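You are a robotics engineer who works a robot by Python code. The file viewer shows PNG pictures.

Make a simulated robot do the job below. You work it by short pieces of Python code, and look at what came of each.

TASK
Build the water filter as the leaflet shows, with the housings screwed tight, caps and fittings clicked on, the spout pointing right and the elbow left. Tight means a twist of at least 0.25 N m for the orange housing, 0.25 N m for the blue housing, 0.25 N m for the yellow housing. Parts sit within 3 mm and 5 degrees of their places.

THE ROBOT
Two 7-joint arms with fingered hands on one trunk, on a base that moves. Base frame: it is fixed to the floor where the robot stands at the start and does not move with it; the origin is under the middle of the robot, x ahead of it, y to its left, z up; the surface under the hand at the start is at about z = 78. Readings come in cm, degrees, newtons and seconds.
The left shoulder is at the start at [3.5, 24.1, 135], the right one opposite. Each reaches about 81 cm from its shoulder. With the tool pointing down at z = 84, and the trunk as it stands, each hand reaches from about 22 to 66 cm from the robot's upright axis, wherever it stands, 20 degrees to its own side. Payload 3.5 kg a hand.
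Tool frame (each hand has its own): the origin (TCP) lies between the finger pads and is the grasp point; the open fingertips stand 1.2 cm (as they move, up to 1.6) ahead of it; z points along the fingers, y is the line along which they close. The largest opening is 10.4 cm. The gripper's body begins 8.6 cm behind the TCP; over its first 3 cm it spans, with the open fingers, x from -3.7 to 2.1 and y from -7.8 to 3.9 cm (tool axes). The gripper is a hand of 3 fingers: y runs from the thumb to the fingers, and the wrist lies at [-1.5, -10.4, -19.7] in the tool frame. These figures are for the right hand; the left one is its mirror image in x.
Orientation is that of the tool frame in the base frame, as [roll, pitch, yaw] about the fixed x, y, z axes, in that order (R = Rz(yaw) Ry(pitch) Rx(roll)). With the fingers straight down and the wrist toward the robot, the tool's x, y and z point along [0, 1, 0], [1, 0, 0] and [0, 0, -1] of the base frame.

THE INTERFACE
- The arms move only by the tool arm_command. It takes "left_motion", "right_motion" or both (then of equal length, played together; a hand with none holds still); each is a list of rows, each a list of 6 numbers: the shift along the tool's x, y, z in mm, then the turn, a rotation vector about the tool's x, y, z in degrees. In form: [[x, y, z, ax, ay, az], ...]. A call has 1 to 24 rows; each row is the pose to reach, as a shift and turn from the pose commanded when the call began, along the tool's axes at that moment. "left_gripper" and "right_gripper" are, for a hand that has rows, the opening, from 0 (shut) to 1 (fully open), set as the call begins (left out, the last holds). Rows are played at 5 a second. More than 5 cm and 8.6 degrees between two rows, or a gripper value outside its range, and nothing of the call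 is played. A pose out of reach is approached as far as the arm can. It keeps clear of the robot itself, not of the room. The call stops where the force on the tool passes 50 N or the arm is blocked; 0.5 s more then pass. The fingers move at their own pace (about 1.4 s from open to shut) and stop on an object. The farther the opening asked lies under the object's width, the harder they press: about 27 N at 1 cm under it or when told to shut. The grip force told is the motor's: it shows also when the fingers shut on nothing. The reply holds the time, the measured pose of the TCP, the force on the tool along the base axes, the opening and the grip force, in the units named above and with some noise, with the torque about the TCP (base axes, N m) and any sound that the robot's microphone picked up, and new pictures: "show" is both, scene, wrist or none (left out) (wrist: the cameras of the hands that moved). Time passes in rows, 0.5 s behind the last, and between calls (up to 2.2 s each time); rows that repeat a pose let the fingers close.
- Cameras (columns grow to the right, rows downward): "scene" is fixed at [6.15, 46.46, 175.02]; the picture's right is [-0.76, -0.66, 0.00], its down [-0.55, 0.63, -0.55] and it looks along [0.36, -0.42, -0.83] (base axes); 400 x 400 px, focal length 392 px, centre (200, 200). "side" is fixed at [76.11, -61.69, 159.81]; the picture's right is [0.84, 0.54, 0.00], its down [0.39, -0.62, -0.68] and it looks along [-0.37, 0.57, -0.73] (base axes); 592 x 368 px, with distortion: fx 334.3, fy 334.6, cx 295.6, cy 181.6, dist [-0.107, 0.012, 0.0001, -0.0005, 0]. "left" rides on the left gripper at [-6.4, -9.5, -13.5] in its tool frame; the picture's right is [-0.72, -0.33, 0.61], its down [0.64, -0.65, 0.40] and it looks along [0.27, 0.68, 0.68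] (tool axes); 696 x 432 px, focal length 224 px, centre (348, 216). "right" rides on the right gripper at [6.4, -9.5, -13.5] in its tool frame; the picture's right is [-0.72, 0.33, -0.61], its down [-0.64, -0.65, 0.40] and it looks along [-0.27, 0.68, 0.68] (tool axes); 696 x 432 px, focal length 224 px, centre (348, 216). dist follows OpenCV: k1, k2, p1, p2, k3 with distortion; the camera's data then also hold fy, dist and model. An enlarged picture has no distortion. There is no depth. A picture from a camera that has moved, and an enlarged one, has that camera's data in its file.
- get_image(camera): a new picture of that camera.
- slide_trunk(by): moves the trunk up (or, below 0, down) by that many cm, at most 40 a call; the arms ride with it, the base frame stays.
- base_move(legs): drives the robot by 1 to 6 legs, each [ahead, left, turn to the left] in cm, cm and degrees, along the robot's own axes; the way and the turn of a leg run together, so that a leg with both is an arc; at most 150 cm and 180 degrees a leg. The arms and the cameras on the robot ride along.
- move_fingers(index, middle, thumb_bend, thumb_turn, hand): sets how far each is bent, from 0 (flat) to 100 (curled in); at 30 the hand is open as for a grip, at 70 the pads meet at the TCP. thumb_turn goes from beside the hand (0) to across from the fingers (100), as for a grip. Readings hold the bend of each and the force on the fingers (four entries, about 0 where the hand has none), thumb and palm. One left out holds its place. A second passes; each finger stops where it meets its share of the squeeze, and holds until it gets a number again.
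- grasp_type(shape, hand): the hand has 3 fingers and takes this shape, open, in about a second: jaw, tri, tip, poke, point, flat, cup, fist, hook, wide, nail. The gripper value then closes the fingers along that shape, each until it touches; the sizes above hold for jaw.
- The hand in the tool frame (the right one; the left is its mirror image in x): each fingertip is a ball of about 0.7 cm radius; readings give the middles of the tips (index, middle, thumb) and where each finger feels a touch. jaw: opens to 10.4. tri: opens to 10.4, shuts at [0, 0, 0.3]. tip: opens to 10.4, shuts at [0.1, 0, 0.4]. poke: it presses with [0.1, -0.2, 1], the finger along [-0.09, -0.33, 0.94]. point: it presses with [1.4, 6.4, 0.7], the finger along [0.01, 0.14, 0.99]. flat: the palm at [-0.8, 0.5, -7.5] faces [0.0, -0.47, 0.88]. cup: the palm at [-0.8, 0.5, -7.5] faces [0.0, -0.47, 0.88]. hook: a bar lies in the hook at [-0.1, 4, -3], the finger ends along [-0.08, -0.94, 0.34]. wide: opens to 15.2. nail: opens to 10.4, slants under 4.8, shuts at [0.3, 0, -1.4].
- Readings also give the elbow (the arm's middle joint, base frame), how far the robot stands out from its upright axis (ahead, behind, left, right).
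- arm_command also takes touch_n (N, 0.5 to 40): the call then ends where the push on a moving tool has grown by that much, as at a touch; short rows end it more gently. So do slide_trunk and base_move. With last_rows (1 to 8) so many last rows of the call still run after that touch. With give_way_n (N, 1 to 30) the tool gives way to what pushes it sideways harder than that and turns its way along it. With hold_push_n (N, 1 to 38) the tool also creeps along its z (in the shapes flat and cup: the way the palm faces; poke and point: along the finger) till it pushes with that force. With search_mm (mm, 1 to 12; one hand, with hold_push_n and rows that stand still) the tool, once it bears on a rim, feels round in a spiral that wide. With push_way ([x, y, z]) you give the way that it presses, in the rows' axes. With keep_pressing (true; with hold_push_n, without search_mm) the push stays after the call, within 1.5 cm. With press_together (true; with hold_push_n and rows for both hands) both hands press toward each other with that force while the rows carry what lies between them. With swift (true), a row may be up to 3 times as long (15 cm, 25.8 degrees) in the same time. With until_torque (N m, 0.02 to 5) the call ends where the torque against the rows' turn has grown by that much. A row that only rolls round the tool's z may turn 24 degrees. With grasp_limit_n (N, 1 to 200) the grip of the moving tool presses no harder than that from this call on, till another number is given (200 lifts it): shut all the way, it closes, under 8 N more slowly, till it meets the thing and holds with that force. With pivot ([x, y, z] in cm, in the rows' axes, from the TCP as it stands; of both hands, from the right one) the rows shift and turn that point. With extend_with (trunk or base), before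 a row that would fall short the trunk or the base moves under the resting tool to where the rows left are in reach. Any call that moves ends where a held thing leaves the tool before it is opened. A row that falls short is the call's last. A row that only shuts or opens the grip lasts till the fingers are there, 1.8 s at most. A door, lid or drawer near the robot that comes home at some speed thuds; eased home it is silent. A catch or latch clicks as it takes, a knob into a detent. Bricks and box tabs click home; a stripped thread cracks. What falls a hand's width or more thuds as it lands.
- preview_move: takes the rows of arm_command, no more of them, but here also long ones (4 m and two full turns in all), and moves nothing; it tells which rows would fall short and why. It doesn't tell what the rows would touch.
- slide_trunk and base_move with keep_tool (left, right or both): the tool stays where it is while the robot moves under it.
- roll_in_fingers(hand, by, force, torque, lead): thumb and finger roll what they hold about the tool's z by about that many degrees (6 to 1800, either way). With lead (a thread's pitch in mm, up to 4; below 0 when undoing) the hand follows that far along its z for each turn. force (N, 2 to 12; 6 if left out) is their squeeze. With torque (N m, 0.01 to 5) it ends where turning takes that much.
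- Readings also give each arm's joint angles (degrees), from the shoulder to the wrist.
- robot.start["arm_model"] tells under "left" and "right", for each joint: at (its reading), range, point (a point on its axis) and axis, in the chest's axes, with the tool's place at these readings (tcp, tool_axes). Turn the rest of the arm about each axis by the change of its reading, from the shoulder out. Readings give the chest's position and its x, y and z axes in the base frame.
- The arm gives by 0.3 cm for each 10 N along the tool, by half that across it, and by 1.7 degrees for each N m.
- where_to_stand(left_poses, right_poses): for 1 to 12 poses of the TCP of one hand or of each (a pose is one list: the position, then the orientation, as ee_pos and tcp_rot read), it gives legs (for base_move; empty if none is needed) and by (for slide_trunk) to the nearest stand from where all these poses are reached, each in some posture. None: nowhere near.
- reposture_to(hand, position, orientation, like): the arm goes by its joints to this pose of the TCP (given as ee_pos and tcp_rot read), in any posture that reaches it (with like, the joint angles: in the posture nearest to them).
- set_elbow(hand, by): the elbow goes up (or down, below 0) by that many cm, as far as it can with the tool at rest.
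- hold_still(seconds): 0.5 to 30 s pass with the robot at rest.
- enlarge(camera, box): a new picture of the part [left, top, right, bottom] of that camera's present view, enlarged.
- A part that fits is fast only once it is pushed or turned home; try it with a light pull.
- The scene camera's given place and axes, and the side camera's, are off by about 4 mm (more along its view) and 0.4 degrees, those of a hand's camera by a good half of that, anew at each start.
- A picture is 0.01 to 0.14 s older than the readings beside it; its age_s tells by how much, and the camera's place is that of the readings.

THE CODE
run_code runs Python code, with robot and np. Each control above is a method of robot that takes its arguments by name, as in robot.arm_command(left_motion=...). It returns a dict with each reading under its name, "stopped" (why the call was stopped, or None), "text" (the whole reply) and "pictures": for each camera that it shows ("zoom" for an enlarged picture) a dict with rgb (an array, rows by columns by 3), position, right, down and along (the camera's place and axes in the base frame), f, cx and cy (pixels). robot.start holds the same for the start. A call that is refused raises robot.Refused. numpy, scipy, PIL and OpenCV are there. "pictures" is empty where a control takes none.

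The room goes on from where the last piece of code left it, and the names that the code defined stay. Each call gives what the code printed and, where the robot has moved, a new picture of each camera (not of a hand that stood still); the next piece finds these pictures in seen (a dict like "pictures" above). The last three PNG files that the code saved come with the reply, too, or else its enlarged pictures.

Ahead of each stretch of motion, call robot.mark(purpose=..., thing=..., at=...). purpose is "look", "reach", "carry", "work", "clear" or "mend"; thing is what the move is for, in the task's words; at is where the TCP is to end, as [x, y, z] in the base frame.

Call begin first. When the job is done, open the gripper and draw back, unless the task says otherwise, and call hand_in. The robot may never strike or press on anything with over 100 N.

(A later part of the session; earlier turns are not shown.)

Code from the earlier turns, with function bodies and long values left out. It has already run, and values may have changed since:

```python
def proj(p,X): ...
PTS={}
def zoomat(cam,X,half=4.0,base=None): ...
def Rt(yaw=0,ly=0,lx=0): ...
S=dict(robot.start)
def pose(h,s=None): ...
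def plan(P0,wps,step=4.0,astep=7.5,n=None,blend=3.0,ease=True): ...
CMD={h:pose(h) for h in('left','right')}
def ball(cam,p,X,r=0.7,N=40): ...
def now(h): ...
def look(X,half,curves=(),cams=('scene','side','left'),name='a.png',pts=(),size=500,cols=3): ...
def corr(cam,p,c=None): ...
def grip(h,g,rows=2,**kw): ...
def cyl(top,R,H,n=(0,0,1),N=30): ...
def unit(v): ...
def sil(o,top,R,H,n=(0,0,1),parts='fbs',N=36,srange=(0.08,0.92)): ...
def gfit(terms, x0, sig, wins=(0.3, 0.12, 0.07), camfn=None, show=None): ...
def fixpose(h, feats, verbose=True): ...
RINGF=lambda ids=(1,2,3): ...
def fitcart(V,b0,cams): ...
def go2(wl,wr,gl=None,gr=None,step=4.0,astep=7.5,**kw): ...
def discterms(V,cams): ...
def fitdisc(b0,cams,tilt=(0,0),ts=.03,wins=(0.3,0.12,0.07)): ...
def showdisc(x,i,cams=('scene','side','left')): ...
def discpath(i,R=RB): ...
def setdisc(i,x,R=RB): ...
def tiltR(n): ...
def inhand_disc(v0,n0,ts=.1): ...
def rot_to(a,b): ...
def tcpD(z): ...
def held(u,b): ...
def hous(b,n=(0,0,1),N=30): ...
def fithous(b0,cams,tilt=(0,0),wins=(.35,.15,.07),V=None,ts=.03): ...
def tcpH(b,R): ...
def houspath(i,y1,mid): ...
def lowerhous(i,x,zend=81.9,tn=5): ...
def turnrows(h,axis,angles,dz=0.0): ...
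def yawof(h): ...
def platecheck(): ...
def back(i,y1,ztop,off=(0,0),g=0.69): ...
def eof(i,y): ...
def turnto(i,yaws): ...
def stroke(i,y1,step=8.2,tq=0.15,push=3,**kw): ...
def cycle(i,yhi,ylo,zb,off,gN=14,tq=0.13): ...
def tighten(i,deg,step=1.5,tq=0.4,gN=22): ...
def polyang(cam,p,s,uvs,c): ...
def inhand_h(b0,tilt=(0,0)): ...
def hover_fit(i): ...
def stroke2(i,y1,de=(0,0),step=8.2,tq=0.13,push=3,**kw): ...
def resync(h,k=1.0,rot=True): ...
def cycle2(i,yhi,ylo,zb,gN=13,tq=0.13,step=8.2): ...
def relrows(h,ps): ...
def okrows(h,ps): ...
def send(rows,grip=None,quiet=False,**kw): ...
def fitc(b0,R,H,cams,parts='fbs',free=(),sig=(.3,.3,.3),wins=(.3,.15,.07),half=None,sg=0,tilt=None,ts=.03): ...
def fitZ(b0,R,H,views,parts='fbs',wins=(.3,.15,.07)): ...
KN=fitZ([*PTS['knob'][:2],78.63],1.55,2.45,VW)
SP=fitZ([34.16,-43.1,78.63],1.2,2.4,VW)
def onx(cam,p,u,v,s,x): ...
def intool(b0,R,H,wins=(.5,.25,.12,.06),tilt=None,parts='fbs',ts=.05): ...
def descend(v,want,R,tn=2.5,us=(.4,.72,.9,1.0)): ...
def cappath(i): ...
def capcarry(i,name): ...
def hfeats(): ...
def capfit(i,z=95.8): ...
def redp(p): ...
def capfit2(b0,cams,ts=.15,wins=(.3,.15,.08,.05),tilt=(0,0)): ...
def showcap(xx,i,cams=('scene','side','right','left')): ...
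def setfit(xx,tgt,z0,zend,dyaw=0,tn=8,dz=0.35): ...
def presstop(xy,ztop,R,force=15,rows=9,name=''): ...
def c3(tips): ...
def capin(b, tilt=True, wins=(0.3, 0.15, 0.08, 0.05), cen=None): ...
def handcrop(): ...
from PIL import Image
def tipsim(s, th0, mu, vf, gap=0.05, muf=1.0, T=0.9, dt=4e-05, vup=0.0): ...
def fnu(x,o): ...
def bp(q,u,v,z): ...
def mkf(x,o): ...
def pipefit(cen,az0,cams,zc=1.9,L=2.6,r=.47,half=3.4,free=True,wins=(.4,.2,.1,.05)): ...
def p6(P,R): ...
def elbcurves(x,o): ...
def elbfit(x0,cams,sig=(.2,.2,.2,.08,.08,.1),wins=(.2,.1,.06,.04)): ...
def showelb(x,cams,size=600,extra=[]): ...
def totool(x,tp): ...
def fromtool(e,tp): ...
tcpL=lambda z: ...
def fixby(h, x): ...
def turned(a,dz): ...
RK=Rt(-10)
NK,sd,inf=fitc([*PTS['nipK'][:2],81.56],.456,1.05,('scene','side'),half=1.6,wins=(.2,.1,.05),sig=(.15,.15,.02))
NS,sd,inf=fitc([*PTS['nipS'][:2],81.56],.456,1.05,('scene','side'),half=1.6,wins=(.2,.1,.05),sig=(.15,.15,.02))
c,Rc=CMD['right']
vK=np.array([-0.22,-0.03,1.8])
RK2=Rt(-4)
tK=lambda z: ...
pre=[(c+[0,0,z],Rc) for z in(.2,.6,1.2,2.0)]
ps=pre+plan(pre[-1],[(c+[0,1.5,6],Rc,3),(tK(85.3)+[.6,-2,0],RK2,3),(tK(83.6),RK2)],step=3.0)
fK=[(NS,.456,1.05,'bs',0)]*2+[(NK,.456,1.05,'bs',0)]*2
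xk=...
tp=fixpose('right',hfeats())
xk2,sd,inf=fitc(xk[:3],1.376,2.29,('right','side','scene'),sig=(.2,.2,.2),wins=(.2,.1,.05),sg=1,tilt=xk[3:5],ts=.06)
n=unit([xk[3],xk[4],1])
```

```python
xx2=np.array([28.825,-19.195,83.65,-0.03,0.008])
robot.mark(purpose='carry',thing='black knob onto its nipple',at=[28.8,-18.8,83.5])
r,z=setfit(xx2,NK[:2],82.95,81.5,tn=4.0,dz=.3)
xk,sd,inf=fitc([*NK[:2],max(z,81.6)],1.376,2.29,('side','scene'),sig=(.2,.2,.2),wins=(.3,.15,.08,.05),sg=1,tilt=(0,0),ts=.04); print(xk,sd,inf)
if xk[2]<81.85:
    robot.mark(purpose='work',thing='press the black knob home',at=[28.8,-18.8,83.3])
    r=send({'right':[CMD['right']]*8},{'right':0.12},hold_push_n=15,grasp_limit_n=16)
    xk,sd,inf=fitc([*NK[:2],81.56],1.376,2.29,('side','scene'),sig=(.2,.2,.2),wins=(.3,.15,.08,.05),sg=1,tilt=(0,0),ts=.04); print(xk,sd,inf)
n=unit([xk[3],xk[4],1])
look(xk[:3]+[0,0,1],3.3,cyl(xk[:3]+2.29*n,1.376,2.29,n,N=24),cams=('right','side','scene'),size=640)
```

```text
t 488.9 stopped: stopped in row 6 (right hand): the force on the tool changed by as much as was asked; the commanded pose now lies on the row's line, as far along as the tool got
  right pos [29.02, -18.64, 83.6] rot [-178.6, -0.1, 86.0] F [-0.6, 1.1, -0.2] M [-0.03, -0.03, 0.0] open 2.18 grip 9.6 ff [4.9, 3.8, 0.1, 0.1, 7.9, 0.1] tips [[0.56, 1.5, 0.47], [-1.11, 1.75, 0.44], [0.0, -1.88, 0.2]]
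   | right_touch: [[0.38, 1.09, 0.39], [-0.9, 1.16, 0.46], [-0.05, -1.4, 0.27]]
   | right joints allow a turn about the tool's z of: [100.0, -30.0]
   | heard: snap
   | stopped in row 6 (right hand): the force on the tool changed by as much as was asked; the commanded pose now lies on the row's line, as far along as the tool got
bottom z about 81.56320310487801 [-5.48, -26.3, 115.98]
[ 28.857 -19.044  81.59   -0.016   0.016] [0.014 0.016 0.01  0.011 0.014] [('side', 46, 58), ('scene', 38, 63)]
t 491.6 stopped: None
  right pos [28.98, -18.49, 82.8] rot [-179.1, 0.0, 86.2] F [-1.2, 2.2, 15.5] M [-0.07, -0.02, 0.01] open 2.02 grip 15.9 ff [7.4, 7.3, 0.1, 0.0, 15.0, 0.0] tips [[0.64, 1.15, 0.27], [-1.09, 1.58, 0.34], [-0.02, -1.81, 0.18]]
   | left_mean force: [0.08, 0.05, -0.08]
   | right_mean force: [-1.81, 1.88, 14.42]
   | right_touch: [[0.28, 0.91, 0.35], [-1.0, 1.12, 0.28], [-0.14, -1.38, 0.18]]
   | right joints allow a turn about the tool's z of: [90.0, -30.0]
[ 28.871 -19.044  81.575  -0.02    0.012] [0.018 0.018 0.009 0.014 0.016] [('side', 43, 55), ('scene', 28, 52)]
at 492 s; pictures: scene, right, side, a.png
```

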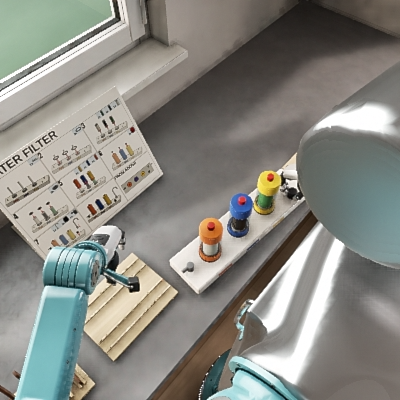

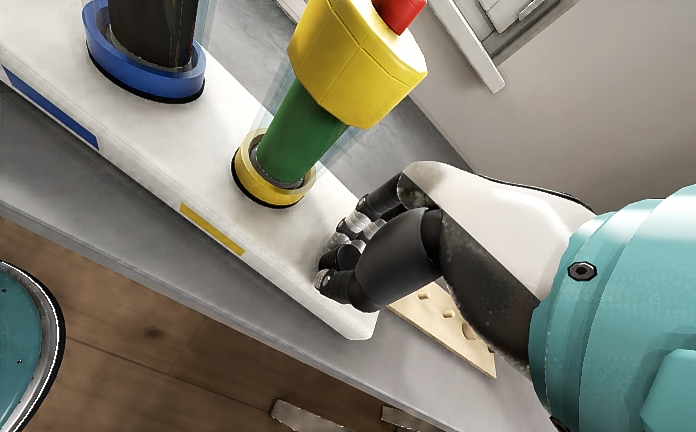

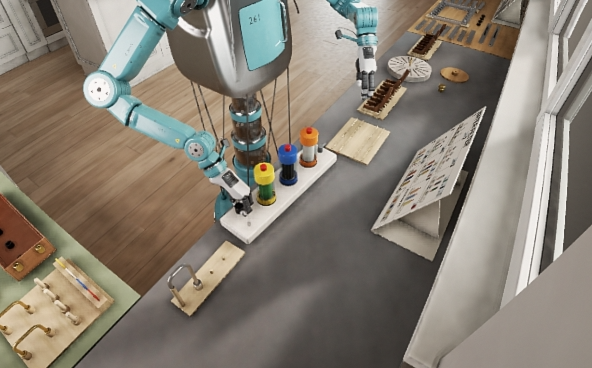

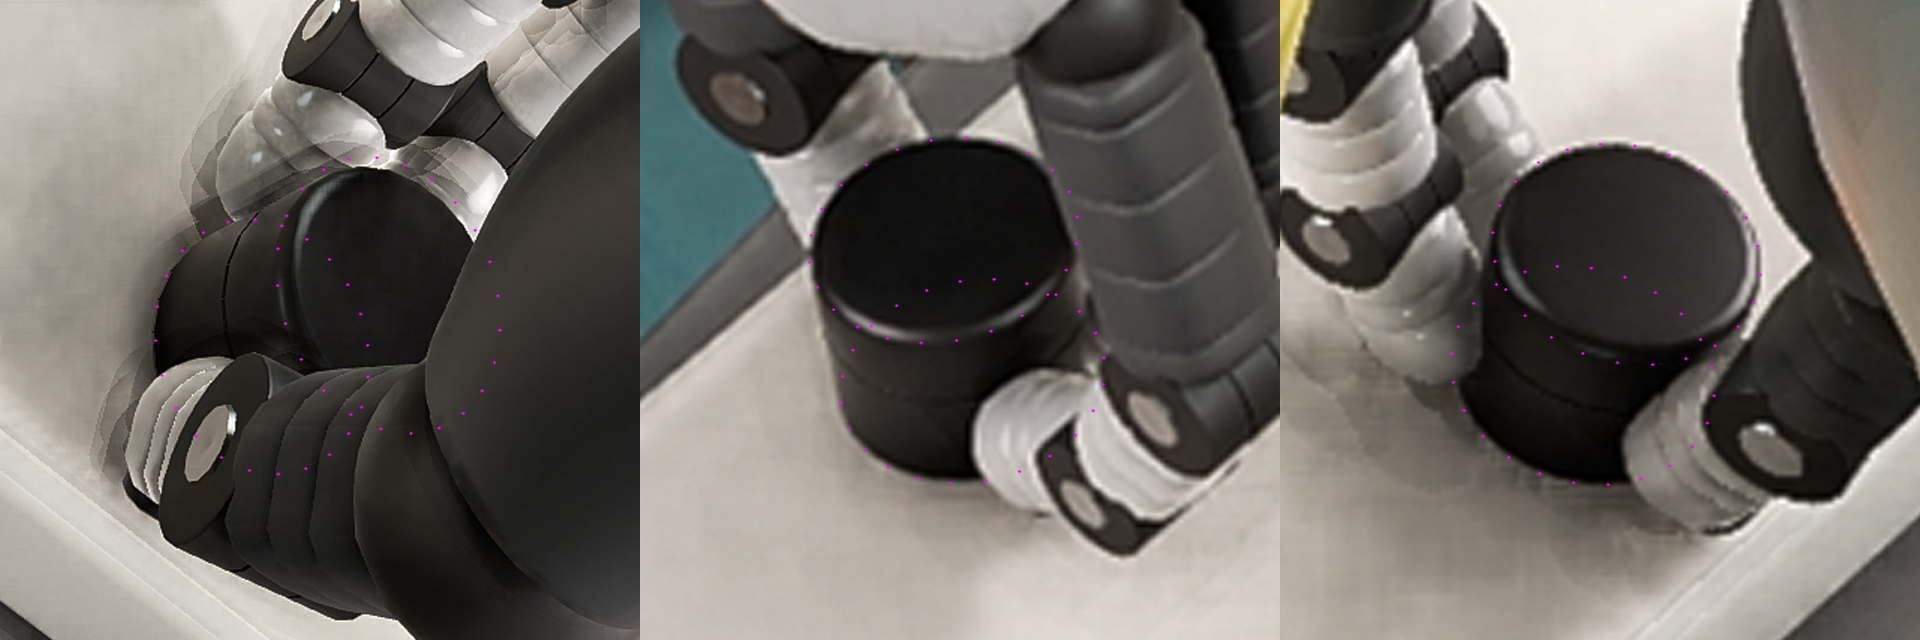

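```python
SG=dict(Ra=3.0,Hc=10.5,r=0.55)
def spframe(x):
    n=unit([x[3],x[4],1]); d=rot_to([0,0,1],n)@np.array([np.cos(x[5]),np.sin(x[5]),0]); return n,d
def spline(x,g,a0=0,a1=180,N=36):
    n,d=spframe(x); a=np.radians(np.linspace(a0,a1,N)); C=x[:3]+g['Hc']*n+g['Ra']*d
    return C+g['Ra']*(-np.outer(np.cos(a),d)+np.outer(np.sin(a),n)),np.outer(np.sin(a),d)+np.outer(np.cos(a),n)
def tubesil(P,T,o,r):
    w=np.cross(T,P-o); w/=np.linalg.norm(w,axis=1)[:,None]; return [P+r*w,P-r*w]
def spcurves(x,o,g=None):
    g=g or SG; n,d=spframe(x)
    base=sil(o,x[:3]+2.3*n,1.08,2.3,n,'bs',N=24,srange=(.15,.85))
    s=np.linspace(3.0,g['Hc'],36); ris=tubesil(x[:3]+np.outer(s,n),np.tile(n,(36,1)),o,g['r'])
    P,T=spline(x,g); return base,ris,tubesil(P,T,o,g['r'])
def spfit(x0,cams,sig=(.2,.2,.2,.03,.03,.1),wins=(.3,.15,.08,.05),geo=False,parts=(0,1,2)):
    x0=np.array(x0,float); n,d=spframe(x0); T_=[]
    G=lambda x:(dict(Ra=x[6],Hc=x[7],r=x[8]) if geo else SG)
    for c in cams:
        for k,(cen,half) in enumerate(((x0[:3]+1.1*n,2.2),(x0[:3]+6.7*n,4.8),(x0[:3]+12*n+3*d,4.4))):
            if k not in parts or (isinstance(cams,dict) and k not in cams[c]): continue
            V=zoomat(c,cen,half)
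            def f(x,o,k=k):
                n,d=spframe(x); return spcurves(x,o,G(x))[k],x[:3]+(1.1*n,6.7*n,10.5*n+3*d)[k]
            T_.append((c,V,f,0))
    if geo: return gfit(T_,[*x0[:6],SG['Ra'],SG['Hc'],SG['r']],[*sig,.2,.3,.05],wins=wins)
    return gfit(T_,x0,sig,wins=wins)
def showsp(x,cams,size=900,name='a.png',half=8.2,cen=None,extra=[]):
    n,d=spframe(x); ims=[]
    for c in cams:
        o=np.array(corr(c,robot.get_image(camera=c)['pictures'][c])['position']); cs=sum(spcurves(x,o),[])
        look(x[:3]+7*n+2.5*d if cen is None else cen,half,cs+extra,cams=(c,),size=size,name='tmp.png'); ims.append(np.asarray(Image.open('tmp.png').convert('RGB')))
    Image.fromarray(np.hstack(ims)).save(name); import os; os.remove('tmp.png')
xS,sd,inf=spfit([*SP[0][:3],0,0,-np.pi/2],('side',),sig=(.02,.02,.01,.002,.002,.02),geo=True); print(xS,np.degrees(xS[5]),sd,inf)
SG=dict(Ra=xS[6],Hc=xS[7],r=xS[8]); xS=xS[:6]
showsp(xS,('side',),size=1100)
```

```text
[ 34.075 -43.141  78.72   -0.      0.     -1.556   3.039  10.615   0.496] -89.15103718221128 [0.011 0.006 0.01  0.002 0.001 0.007 0.015 0.048 0.003] [('side', 38, 53), ('side', 69, 70), ('side', 35, 50)]
at 492 s; pictures: a.png
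```

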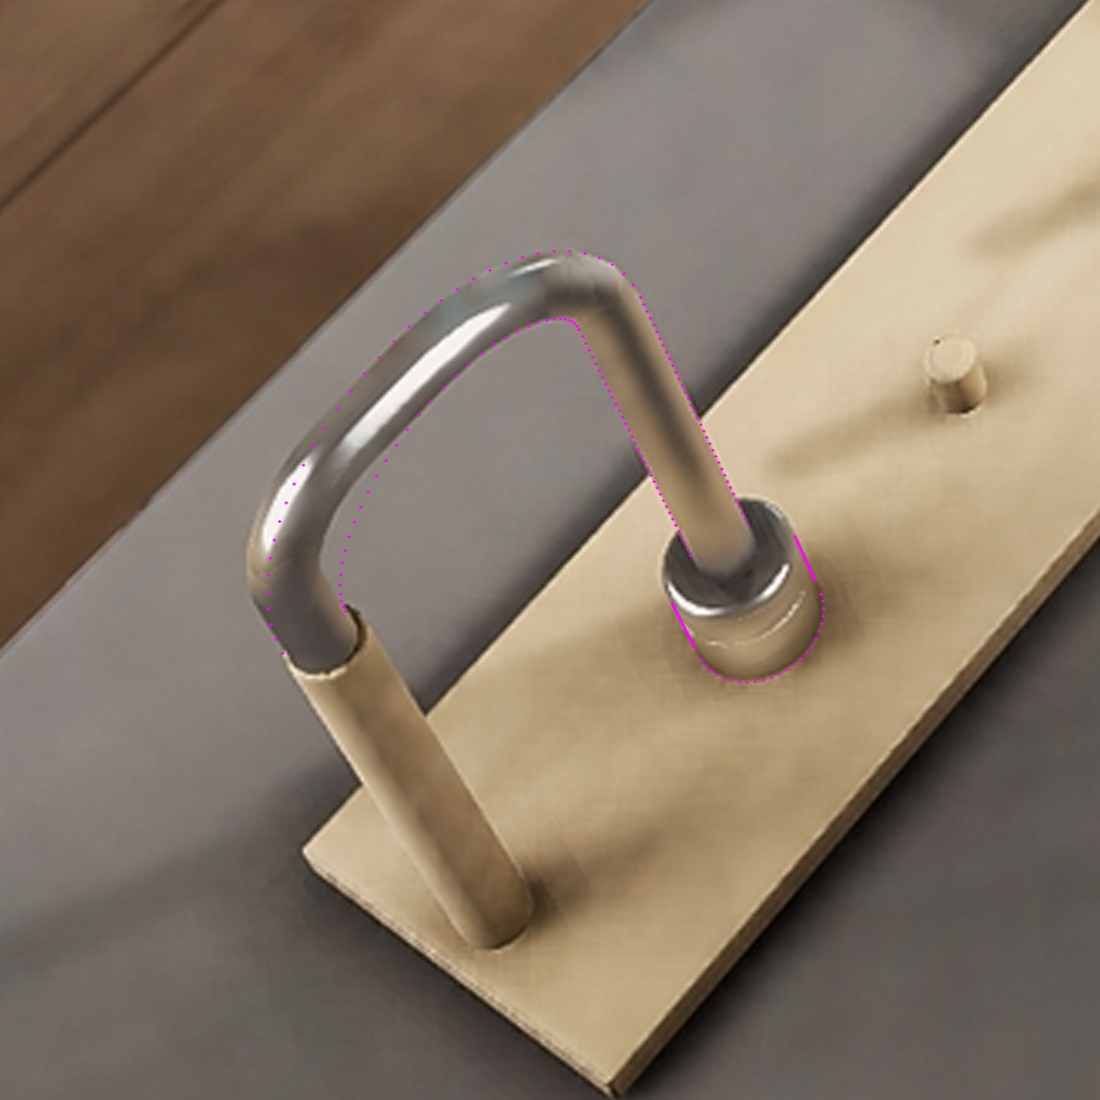

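```python
import cv2
from scipy.interpolate import CubicSpline
V=zoomat('side',np.array([34.1,-46.1,89.5]),6.0); q=corr('side',V)
us=np.linspace(-2,8,800); zs=np.linspace(15.5,7.5,640); U,Z=np.meshgrid(us,zs)
Pw=np.stack([np.full(U.size,34.09),-43.141-U.ravel(),78.72+Z.ravel()],1); uv=proj(q,Pw).astype(np.float32)
img=cv2.remap(np.asarray(V['rgb']),uv[:,0].reshape(U.shape),uv[:,1].reshape(U.shape),cv2.INTER_CUBIC).copy()
ANG=np.linspace(-10,190,11)
def cline(rad,N=60,a0=-8,a1=188):
    a=np.linspace(a0,a1,N); f=lambda a:(lambda r:np.stack([3-r*np.cos(np.radians(a)),10.6+r*np.sin(np.radians(a))],1))(CubicSpline(ANG,rad)(a))
    p=f(a); t=f(a+.1)-f(a-.1); return p,t/np.linalg.norm(t,axis=1)[:,None]
def spline(x,g,a0=-8,a1=188,N=60):
    n,d=spframe(x); p,t=cline(g['rad'],N,a0,a1); return x[:3]+np.outer(p[:,0],d)+np.outer(p[:,1],n),np.outer(t[:,0],d)+np.outer(t[:,1],n)
xS=np.array([34.09,-43.141,78.72,0,0,-np.pi/2])
def f(x,o):
    P,T=spline(xS,dict(rad=x)); return tubesil(P,T,o,.5),np.array([34.1,-46.1,89.3])
rad,sd,inf=gfit([('side',V,f,0)],[3.05,3.05,3.2,3.15,3.05,3.0,3.05,3.25,3.4,3.1,3.05],[.2]*11,wins=(.3,.2,.1,.06)); print(rad,sd,inf)
SG=dict(rad=rad,Hc=10.2,r=.5)
p,t=cline(rad,50)
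for a,b in p: cv2.circle(img,(int((a+2)*80),int((15.5-b)*80)),2,(255,0,255),-1)
for a in range(-1,8): cv2.line(img,(int((a+2)*80),0),(int((a+2)*80),12),(0,255,0),1)
for b in range(8,16): cv2.line(img,(0,int((15.5-b)*80)),(12,int((15.5-b)*80)),(0,255,0),1)
Image.fromarray(img).save('b.png')
print(np.round(np.c_[p,np.degrees(np.arctan2(t[:,1],t[:,0]))][::2],2))
showsp(xS,('side',),size=900)
```

```text
[3.026 2.995 3.055 3.051 3.028 2.982 3.178 3.522 3.426 3.08  3.088] [0.023 0.013 0.013 0.014 0.017 0.017 0.019 0.015 0.015 0.013 0.023] [('side', 89, 114)]
[[  0.02  10.18  91.51]
 [  0.01  10.6   88.79]
 [  0.04  11.02  84.23]
 [  0.1   11.43  77.72]
 [  0.22  11.84  69.3 ]
 [  0.41  12.22  59.12]
 [  0.66  12.57  49.43]
 [  0.96  12.87  41.13]
 [  1.3   13.13  33.43]
 [  1.67  13.33  24.46]
 [  2.07  13.47  14.28]
 [  2.48  13.55   6.44]
 [  2.9   13.58   2.52]
 [  3.31  13.59   1.29]
 [  3.75  13.59  -0.47]
 [  4.2   13.58  -3.41]
 [  4.69  13.52 -11.94]
 [  5.16  13.36 -27.09]
 [  5.55  13.06 -46.35]
 [  5.83  12.66 -63.26]
 [  6.    12.19 -77.67]
 [  6.05  11.71 -88.23]
 [  6.04  11.25 -93.95]
 [  6.01  10.81 -93.7 ]
 [  6.    10.39 -86.93]]
at 492 s; pictures: b.png, a.png
```

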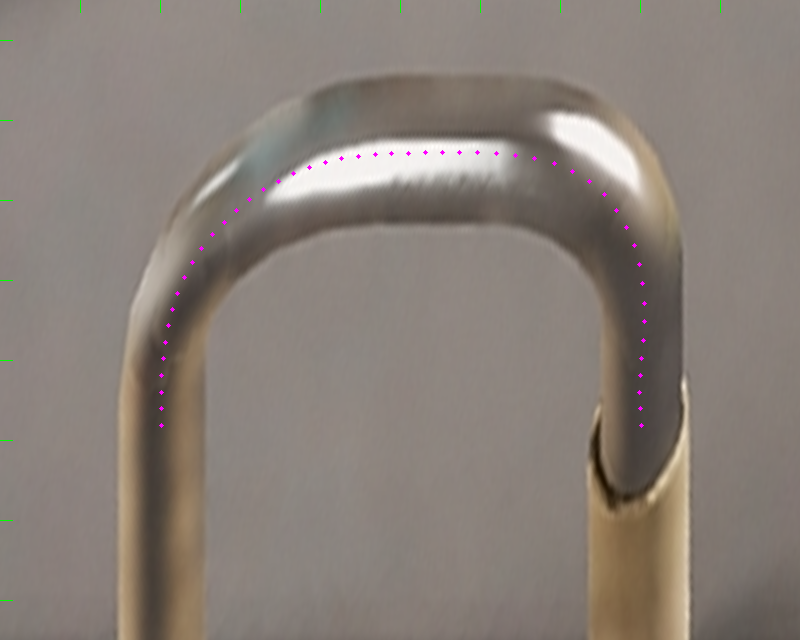

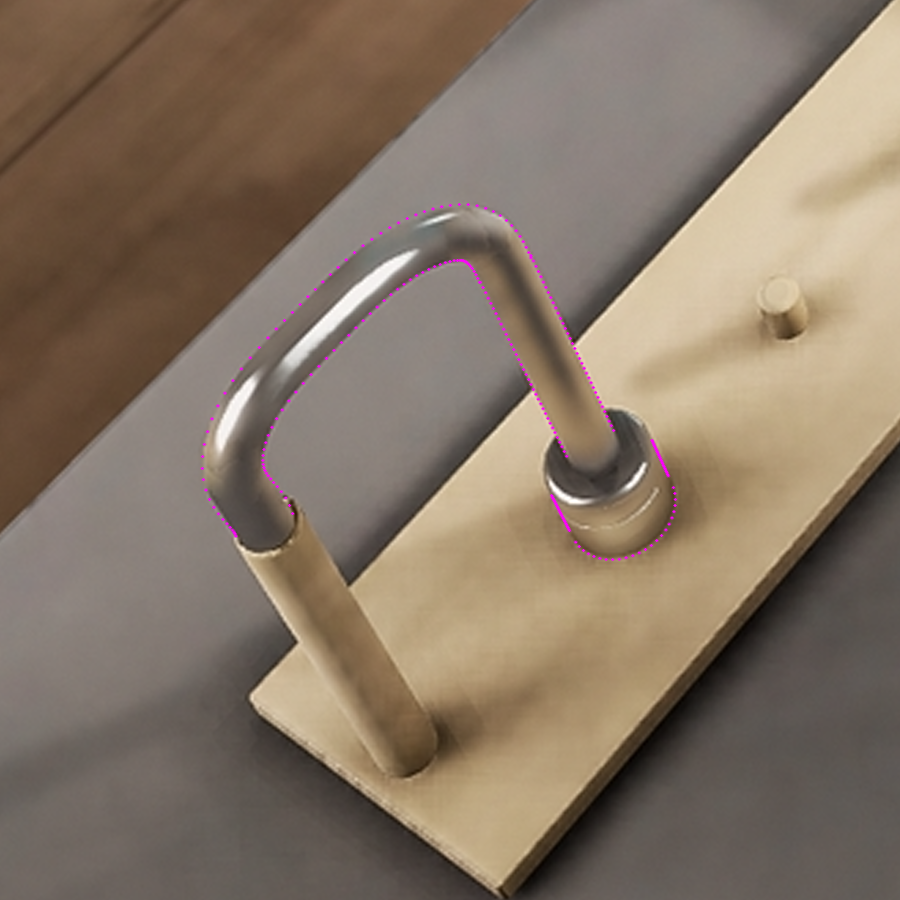

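```python
c,Rc=CMD['right']
robot.mark(purpose='work',thing='check the black knob with a light pull',at=list(map(float,c+[0,0,.4])))
r=send({'right':[(c+[0,0,z],Rc) for z in(.3,.6,.85,1.0)]})
xk,sd,inf=fitc([*NK[:2],81.6],1.376,2.29,('side','scene'),sig=(.2,.2,.3),wins=(.3,.15,.08,.05),sg=1,tilt=(0,0),ts=.04); print(xk,sd,inf)
if xk[2]<81.7:
    print(resync('right',0.7)); c,Rc=CMD['right']
    RS=Rt(0,-15)
    gS=xS[:3]+[0,-1.97,13.44]; wantS=np.array([0.0,0.03,0.28])
    PS=gS-RS@wantS; hov=PS-RS[:,2]*2.6
    wps=[(c+[0,-0.3,5],Rc,3),(np.array([31.5,-31,97.5]),Rt(-2,-9),6),(hov+[0,2,2],RS,2),(hov,RS)]
    ps=[(c,Rc)]+plan(CMD['right'],wps,step=4.0); print(len(ps))
    if okrows('right',ps):
        robot.mark(purpose='reach',thing='spout',at=list(map(float,PS)))
        send({'right':ps},{'right':0.32})
        print(resync('right'),S['right_elbow'],S['right_joint angles'])
        x2,sd,inf=spfit(xS,('right',),sig=(.3,.3,.3,.002,.002,.005)); Pn,Rn=now('right'); v=Rn.T@(x2[:3]+[0,-1.97,13.44]-Pn)
        print(x2,sd,inf,v,'by fixed',CMD['right'][1].T@(gS-CMD['right'][0]))
        showsp(x2,('right','side'))
```

```text
t 492.7 stopped: None
  right pos [28.92, -18.34, 82.99] rot [-178.6, -0.2, 86.1] F [2.3, 3.3, -3.0] M [-0.01, -0.13, 0.03] open 1.87 grip 15.9 ff [8.4, 7.4, 0.1, 0.0, 14.0, 0.0] tips [[0.6, 1.42, 0.38], [-1.11, 1.69, 0.48], [0.02, -1.66, 0.15]]
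   | right_touch: [[0.22, 0.92, 0.33], [-1.02, 1.15, 0.44], [-0.08, -1.3, 0.18]]
   | right joints allow a turn about the tool's z of: [100.0, -30.0]
[ 28.867 -19.049  81.591  -0.027   0.019] [0.018 0.018 0.01  0.013 0.015] [('side', 44, 53), ('scene', 35, 55)]
(array([ 0.12,  0.24, -0.85]), array([ 0.1 , -0.31,  0.21]))
11
t 497.0 stopped: None
  right pos [34.25, -44.78, 94.69] rot [-179.8, 14.8, 89.8] F [0.1, 0.9, 0.3] M [0.01, 0.01, -0.01] open 3.39 grip 0.1 ff [0.0, 0.0, 0.0, 0.1, 0.0, 0.1] tips [[0.59, 2.34, 0.38], [-1.11, 2.44, 0.44], [0.05, -2.49, 0.28]]
   | right joints allow a turn about the tool's z of: [190.0, 0.0]
(array([ 0.12, -0.36, -0.19]), array([ 0.14,  0.18, -0.22])) [0.52, -33.63, 128.23] [-42.7, 75.4, 18.0, 84.6, 68.3, -23.0, -5.7]
[ 34.188 -43.139  78.626  -0.     -0.002  -1.57 ] [0.013 0.013 0.04  0.001 0.001 0.003] [('right', 55, 65), ('right', 59, 62), ('right', 55, 60)] [0.285 0.093 2.775] by fixed [ 0.292 -0.078  2.608]
at 497 s; pictures: scene, right, side, a.png
```

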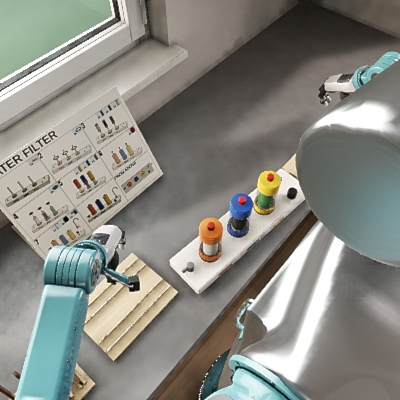

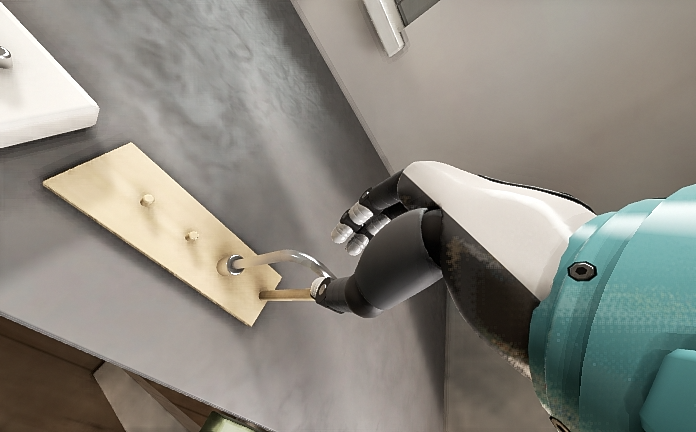

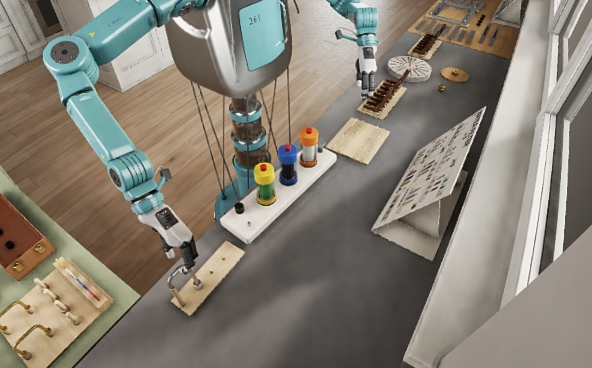

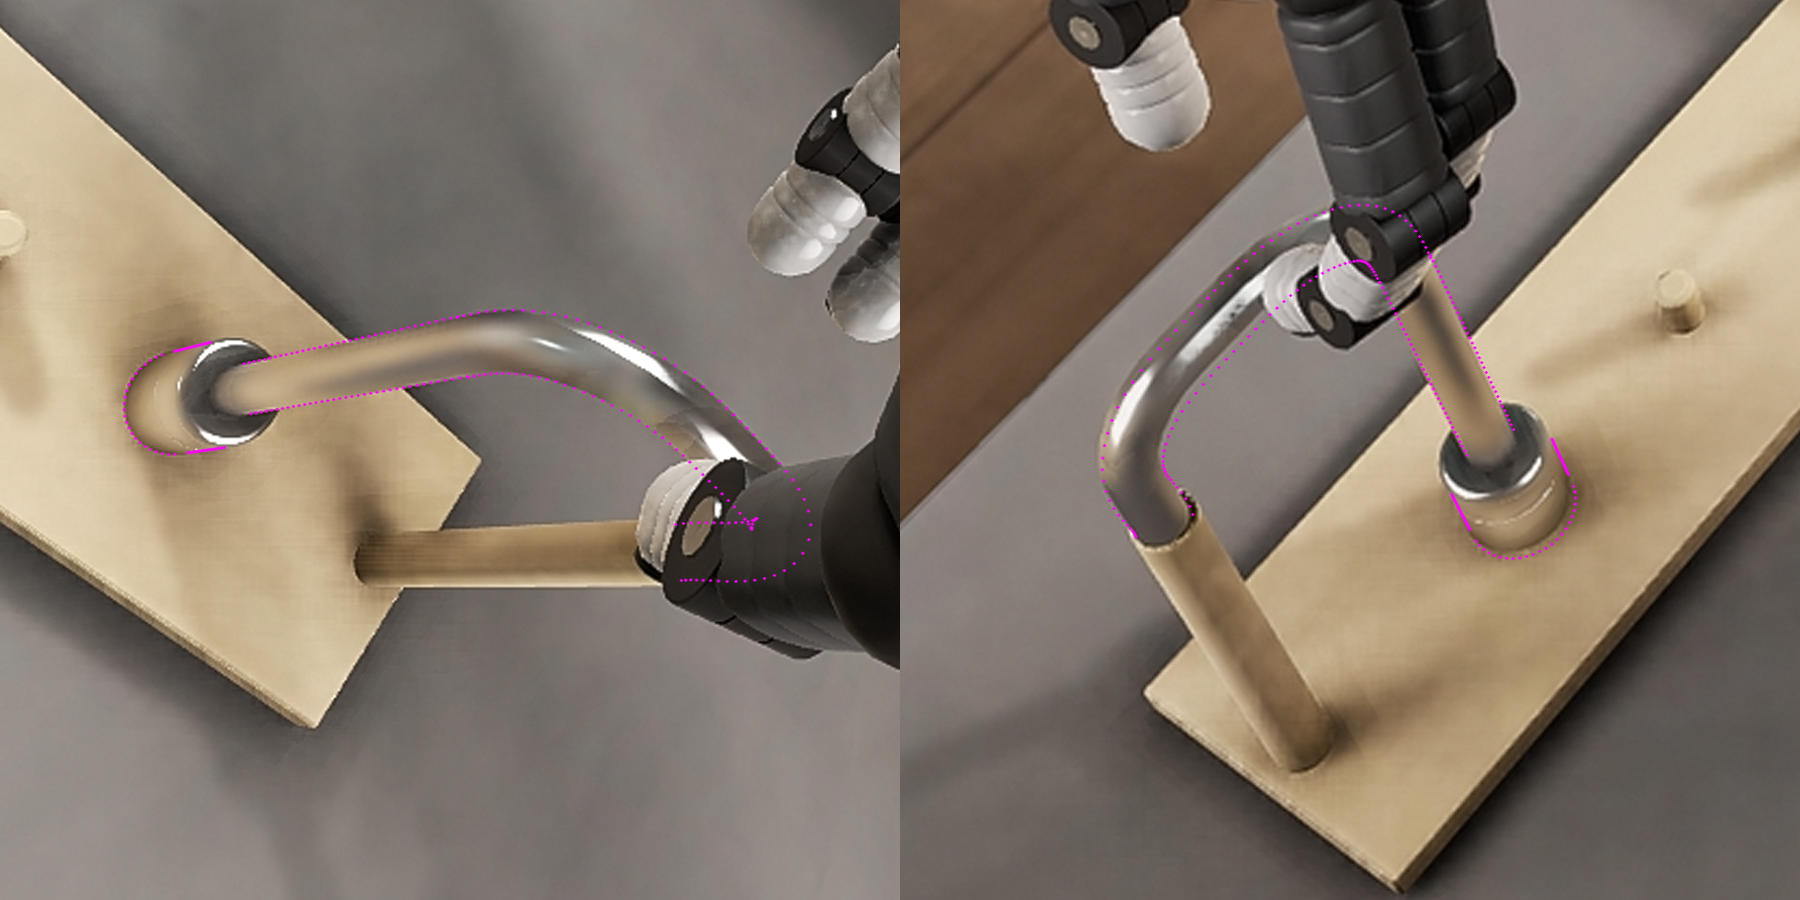

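```python
c,Rc=CMD['right']; T0=c+Rc@np.array([0.3,0.02,2.68]); P1=T0-RS@wantS
ps=[(c+(P1-c)*u,RS) for u in(.4,.72,.9,1.0)]; assert okrows('right',ps)
r=send({'right':ps},{'right':0.2},touch_n=1.5)
x2,sd,inf=spfit(xS,('right',),sig=(.3,.3,.3,.002,.002,.005)); Pn,Rn=now('right'); v=Rn.T@(x2[:3]+[0,-1.97,13.44]-Pn)
print(x2,sd,inf,v,'by fixed',Rn.T@(gS-(Pn+pose('right')[0])/2))
tips=[Pn+Rn@np.array(t) for t in S['right_fingertips']]
showsp(x2,('right','side'),half=3.5,cen=gS,extra=[ball('side',zoomat('side',gS,3),t,.7) for t in tips] if False else [])
```

```text
t 498.4 stopped: None
  right pos [34.08, -44.88, 92.38] rot [180.0, 15.2, 90.2] F [0.5, 1.5, -0.2] M [-0.01, 0.02, -0.02] open 1.87 grip 0.2 ff [0.0, 0.0, 0.1, 0.1, 0.0, 0.0] tips [[0.61, 1.69, 0.39], [-1.12, 1.69, 0.41], [-0.05, -1.74, 0.34]]
   | right joints allow a turn about the tool's z of: [0.0, 0.0]
[ 34.231 -43.166  78.694  -0.001  -0.003  -1.57 ] [0.012 0.011 0.031 0.001 0.001 0.002] [('right', 63, 67), ('right', 66, 69), ('right', 60, 66)] [-0.104  0.157  0.342] by fixed [-0.126  0.013  0.292]
at 498 s; pictures: scene, right, side, a.png
```

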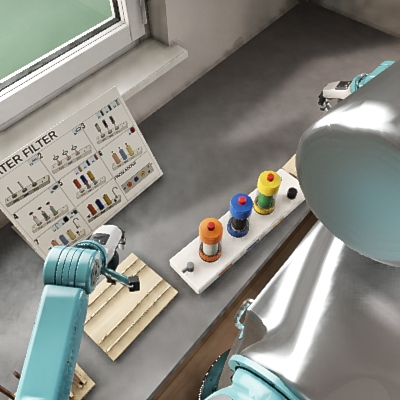

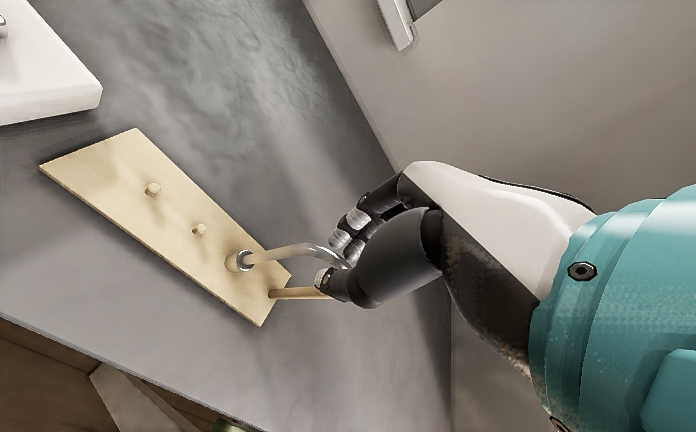

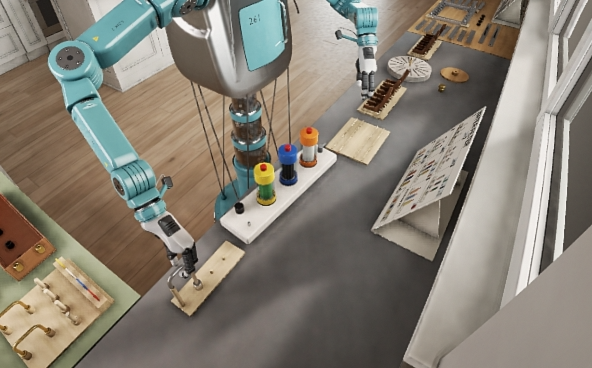

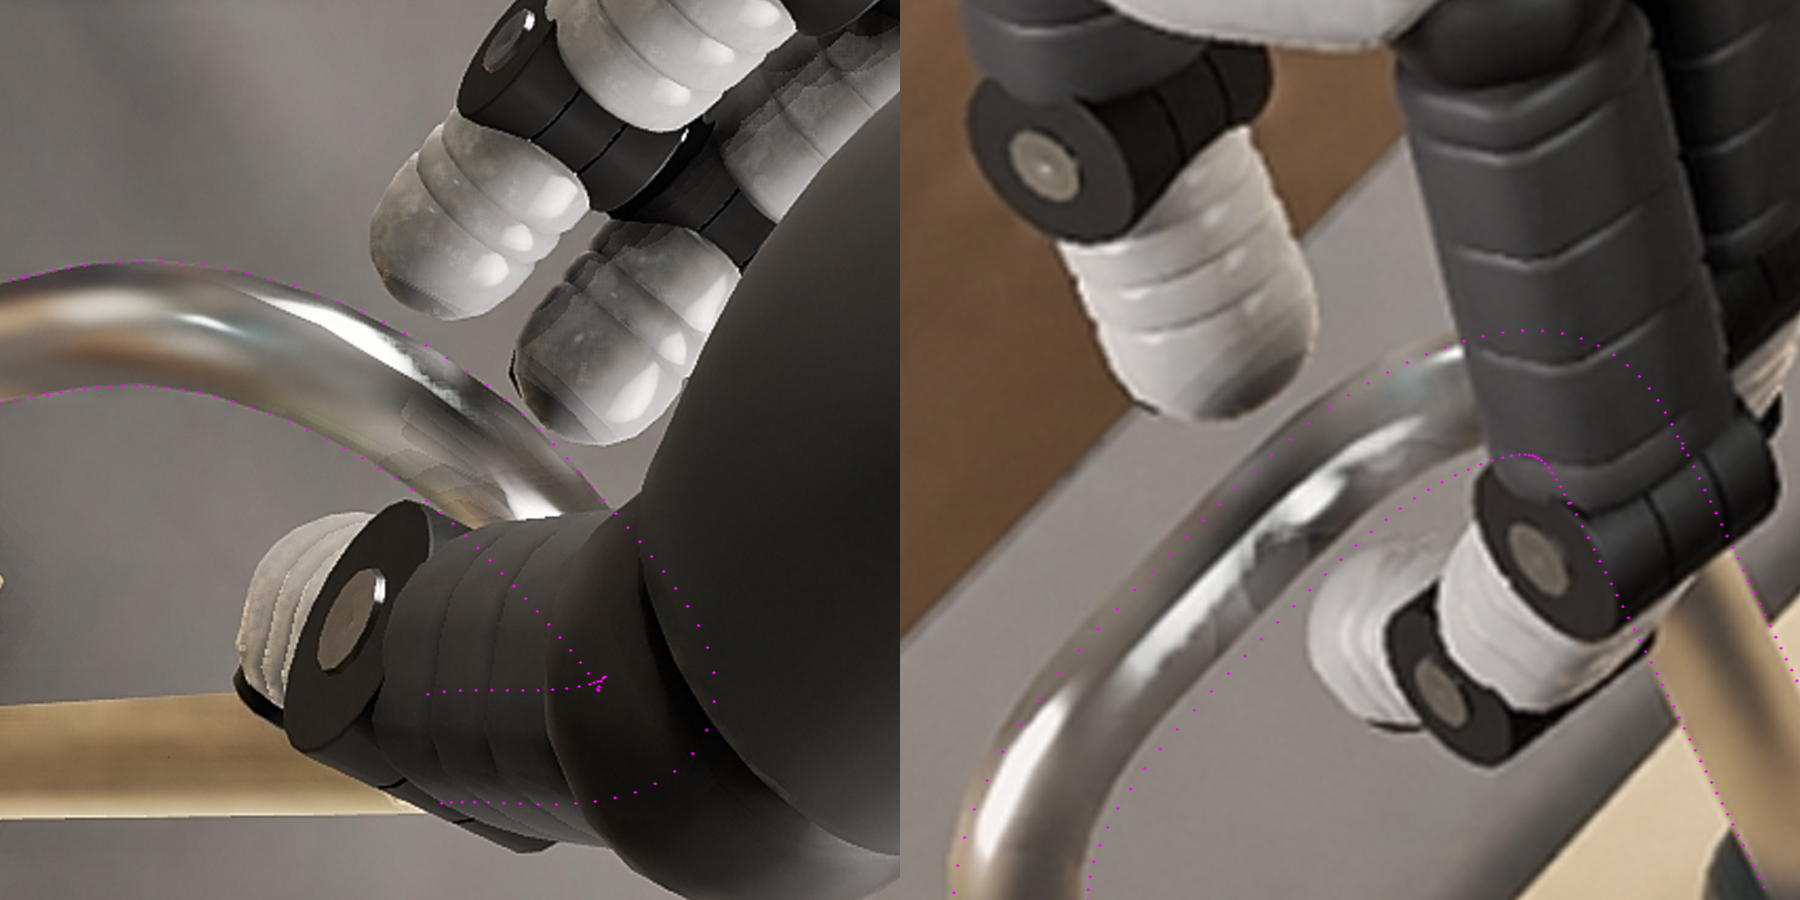

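```python
c,Rc=CMD['right']; P=c+Rc@np.array([-0.05,0.09,0.04])
r=send({'right':[(P,Rc)]*3},{'right':0.025},grasp_limit_n=10)
x2,sd,inf=spfit(xS,('right',),sig=(.3,.3,.1,.03,.03,.08)); Pn,Rn=now('right'); n,d=spframe(x2); v=Rn.T@(x2[:3]+1.97*d+13.44*n-Pn)
print(x2,np.degrees(x2[5]),sd,inf,v)
x3,sd,inf=spfit(xS,('side',),sig=(.05,.05,.03,.03,.03,.08)); print(x3,np.degrees(x3[5]),sd,inf)
showsp(x2,('right','side'))
```

```text
t 499.5 stopped: None
  right pos [34.22, -44.91, 92.25] rot [179.9, 15.3, 90.2] F [0.1, 1.0, 0.2] M [-0.01, 0.02, 0.02] open 0.75 grip 10.2 ff [5.0, 2.4, 0.1, 0.0, 7.3, 0.0] tips [[0.6, 1.11, 0.37], [-1.13, 1.09, 0.37], [-0.04, -1.02, 0.25]]
   | left_mean force: [-0.14, -0.25, -0.32]
   | right_mean force: [0.11, -0.1, -0.06]
   | right_touch: [[0.53, 0.64, 0.42], [-1.14, 0.64, 0.47], [-0.01, -0.46, 0.28]]
   | right joints allow a turn about the tool's z of: [0.0, 0.0]
[ 34.206 -43.125  78.544   0.001  -0.003  -1.579] -90.49488177069628 [0.016 0.013 0.044 0.002 0.002 0.003] [('right', 49, 65), ('right', 65, 68), ('right', 54, 64)] [-0.1    0.103  0.255]
[ 34.073 -43.137  78.719   0.006   0.001  -1.584] -90.74826204753992 [0.016 0.009 0.028 0.001 0.001 0.003] [('side', 36, 50), ('side', 48, 54), ('side', 56, 79)]
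at 499 s; pictures: scene, right, side, a.png
```

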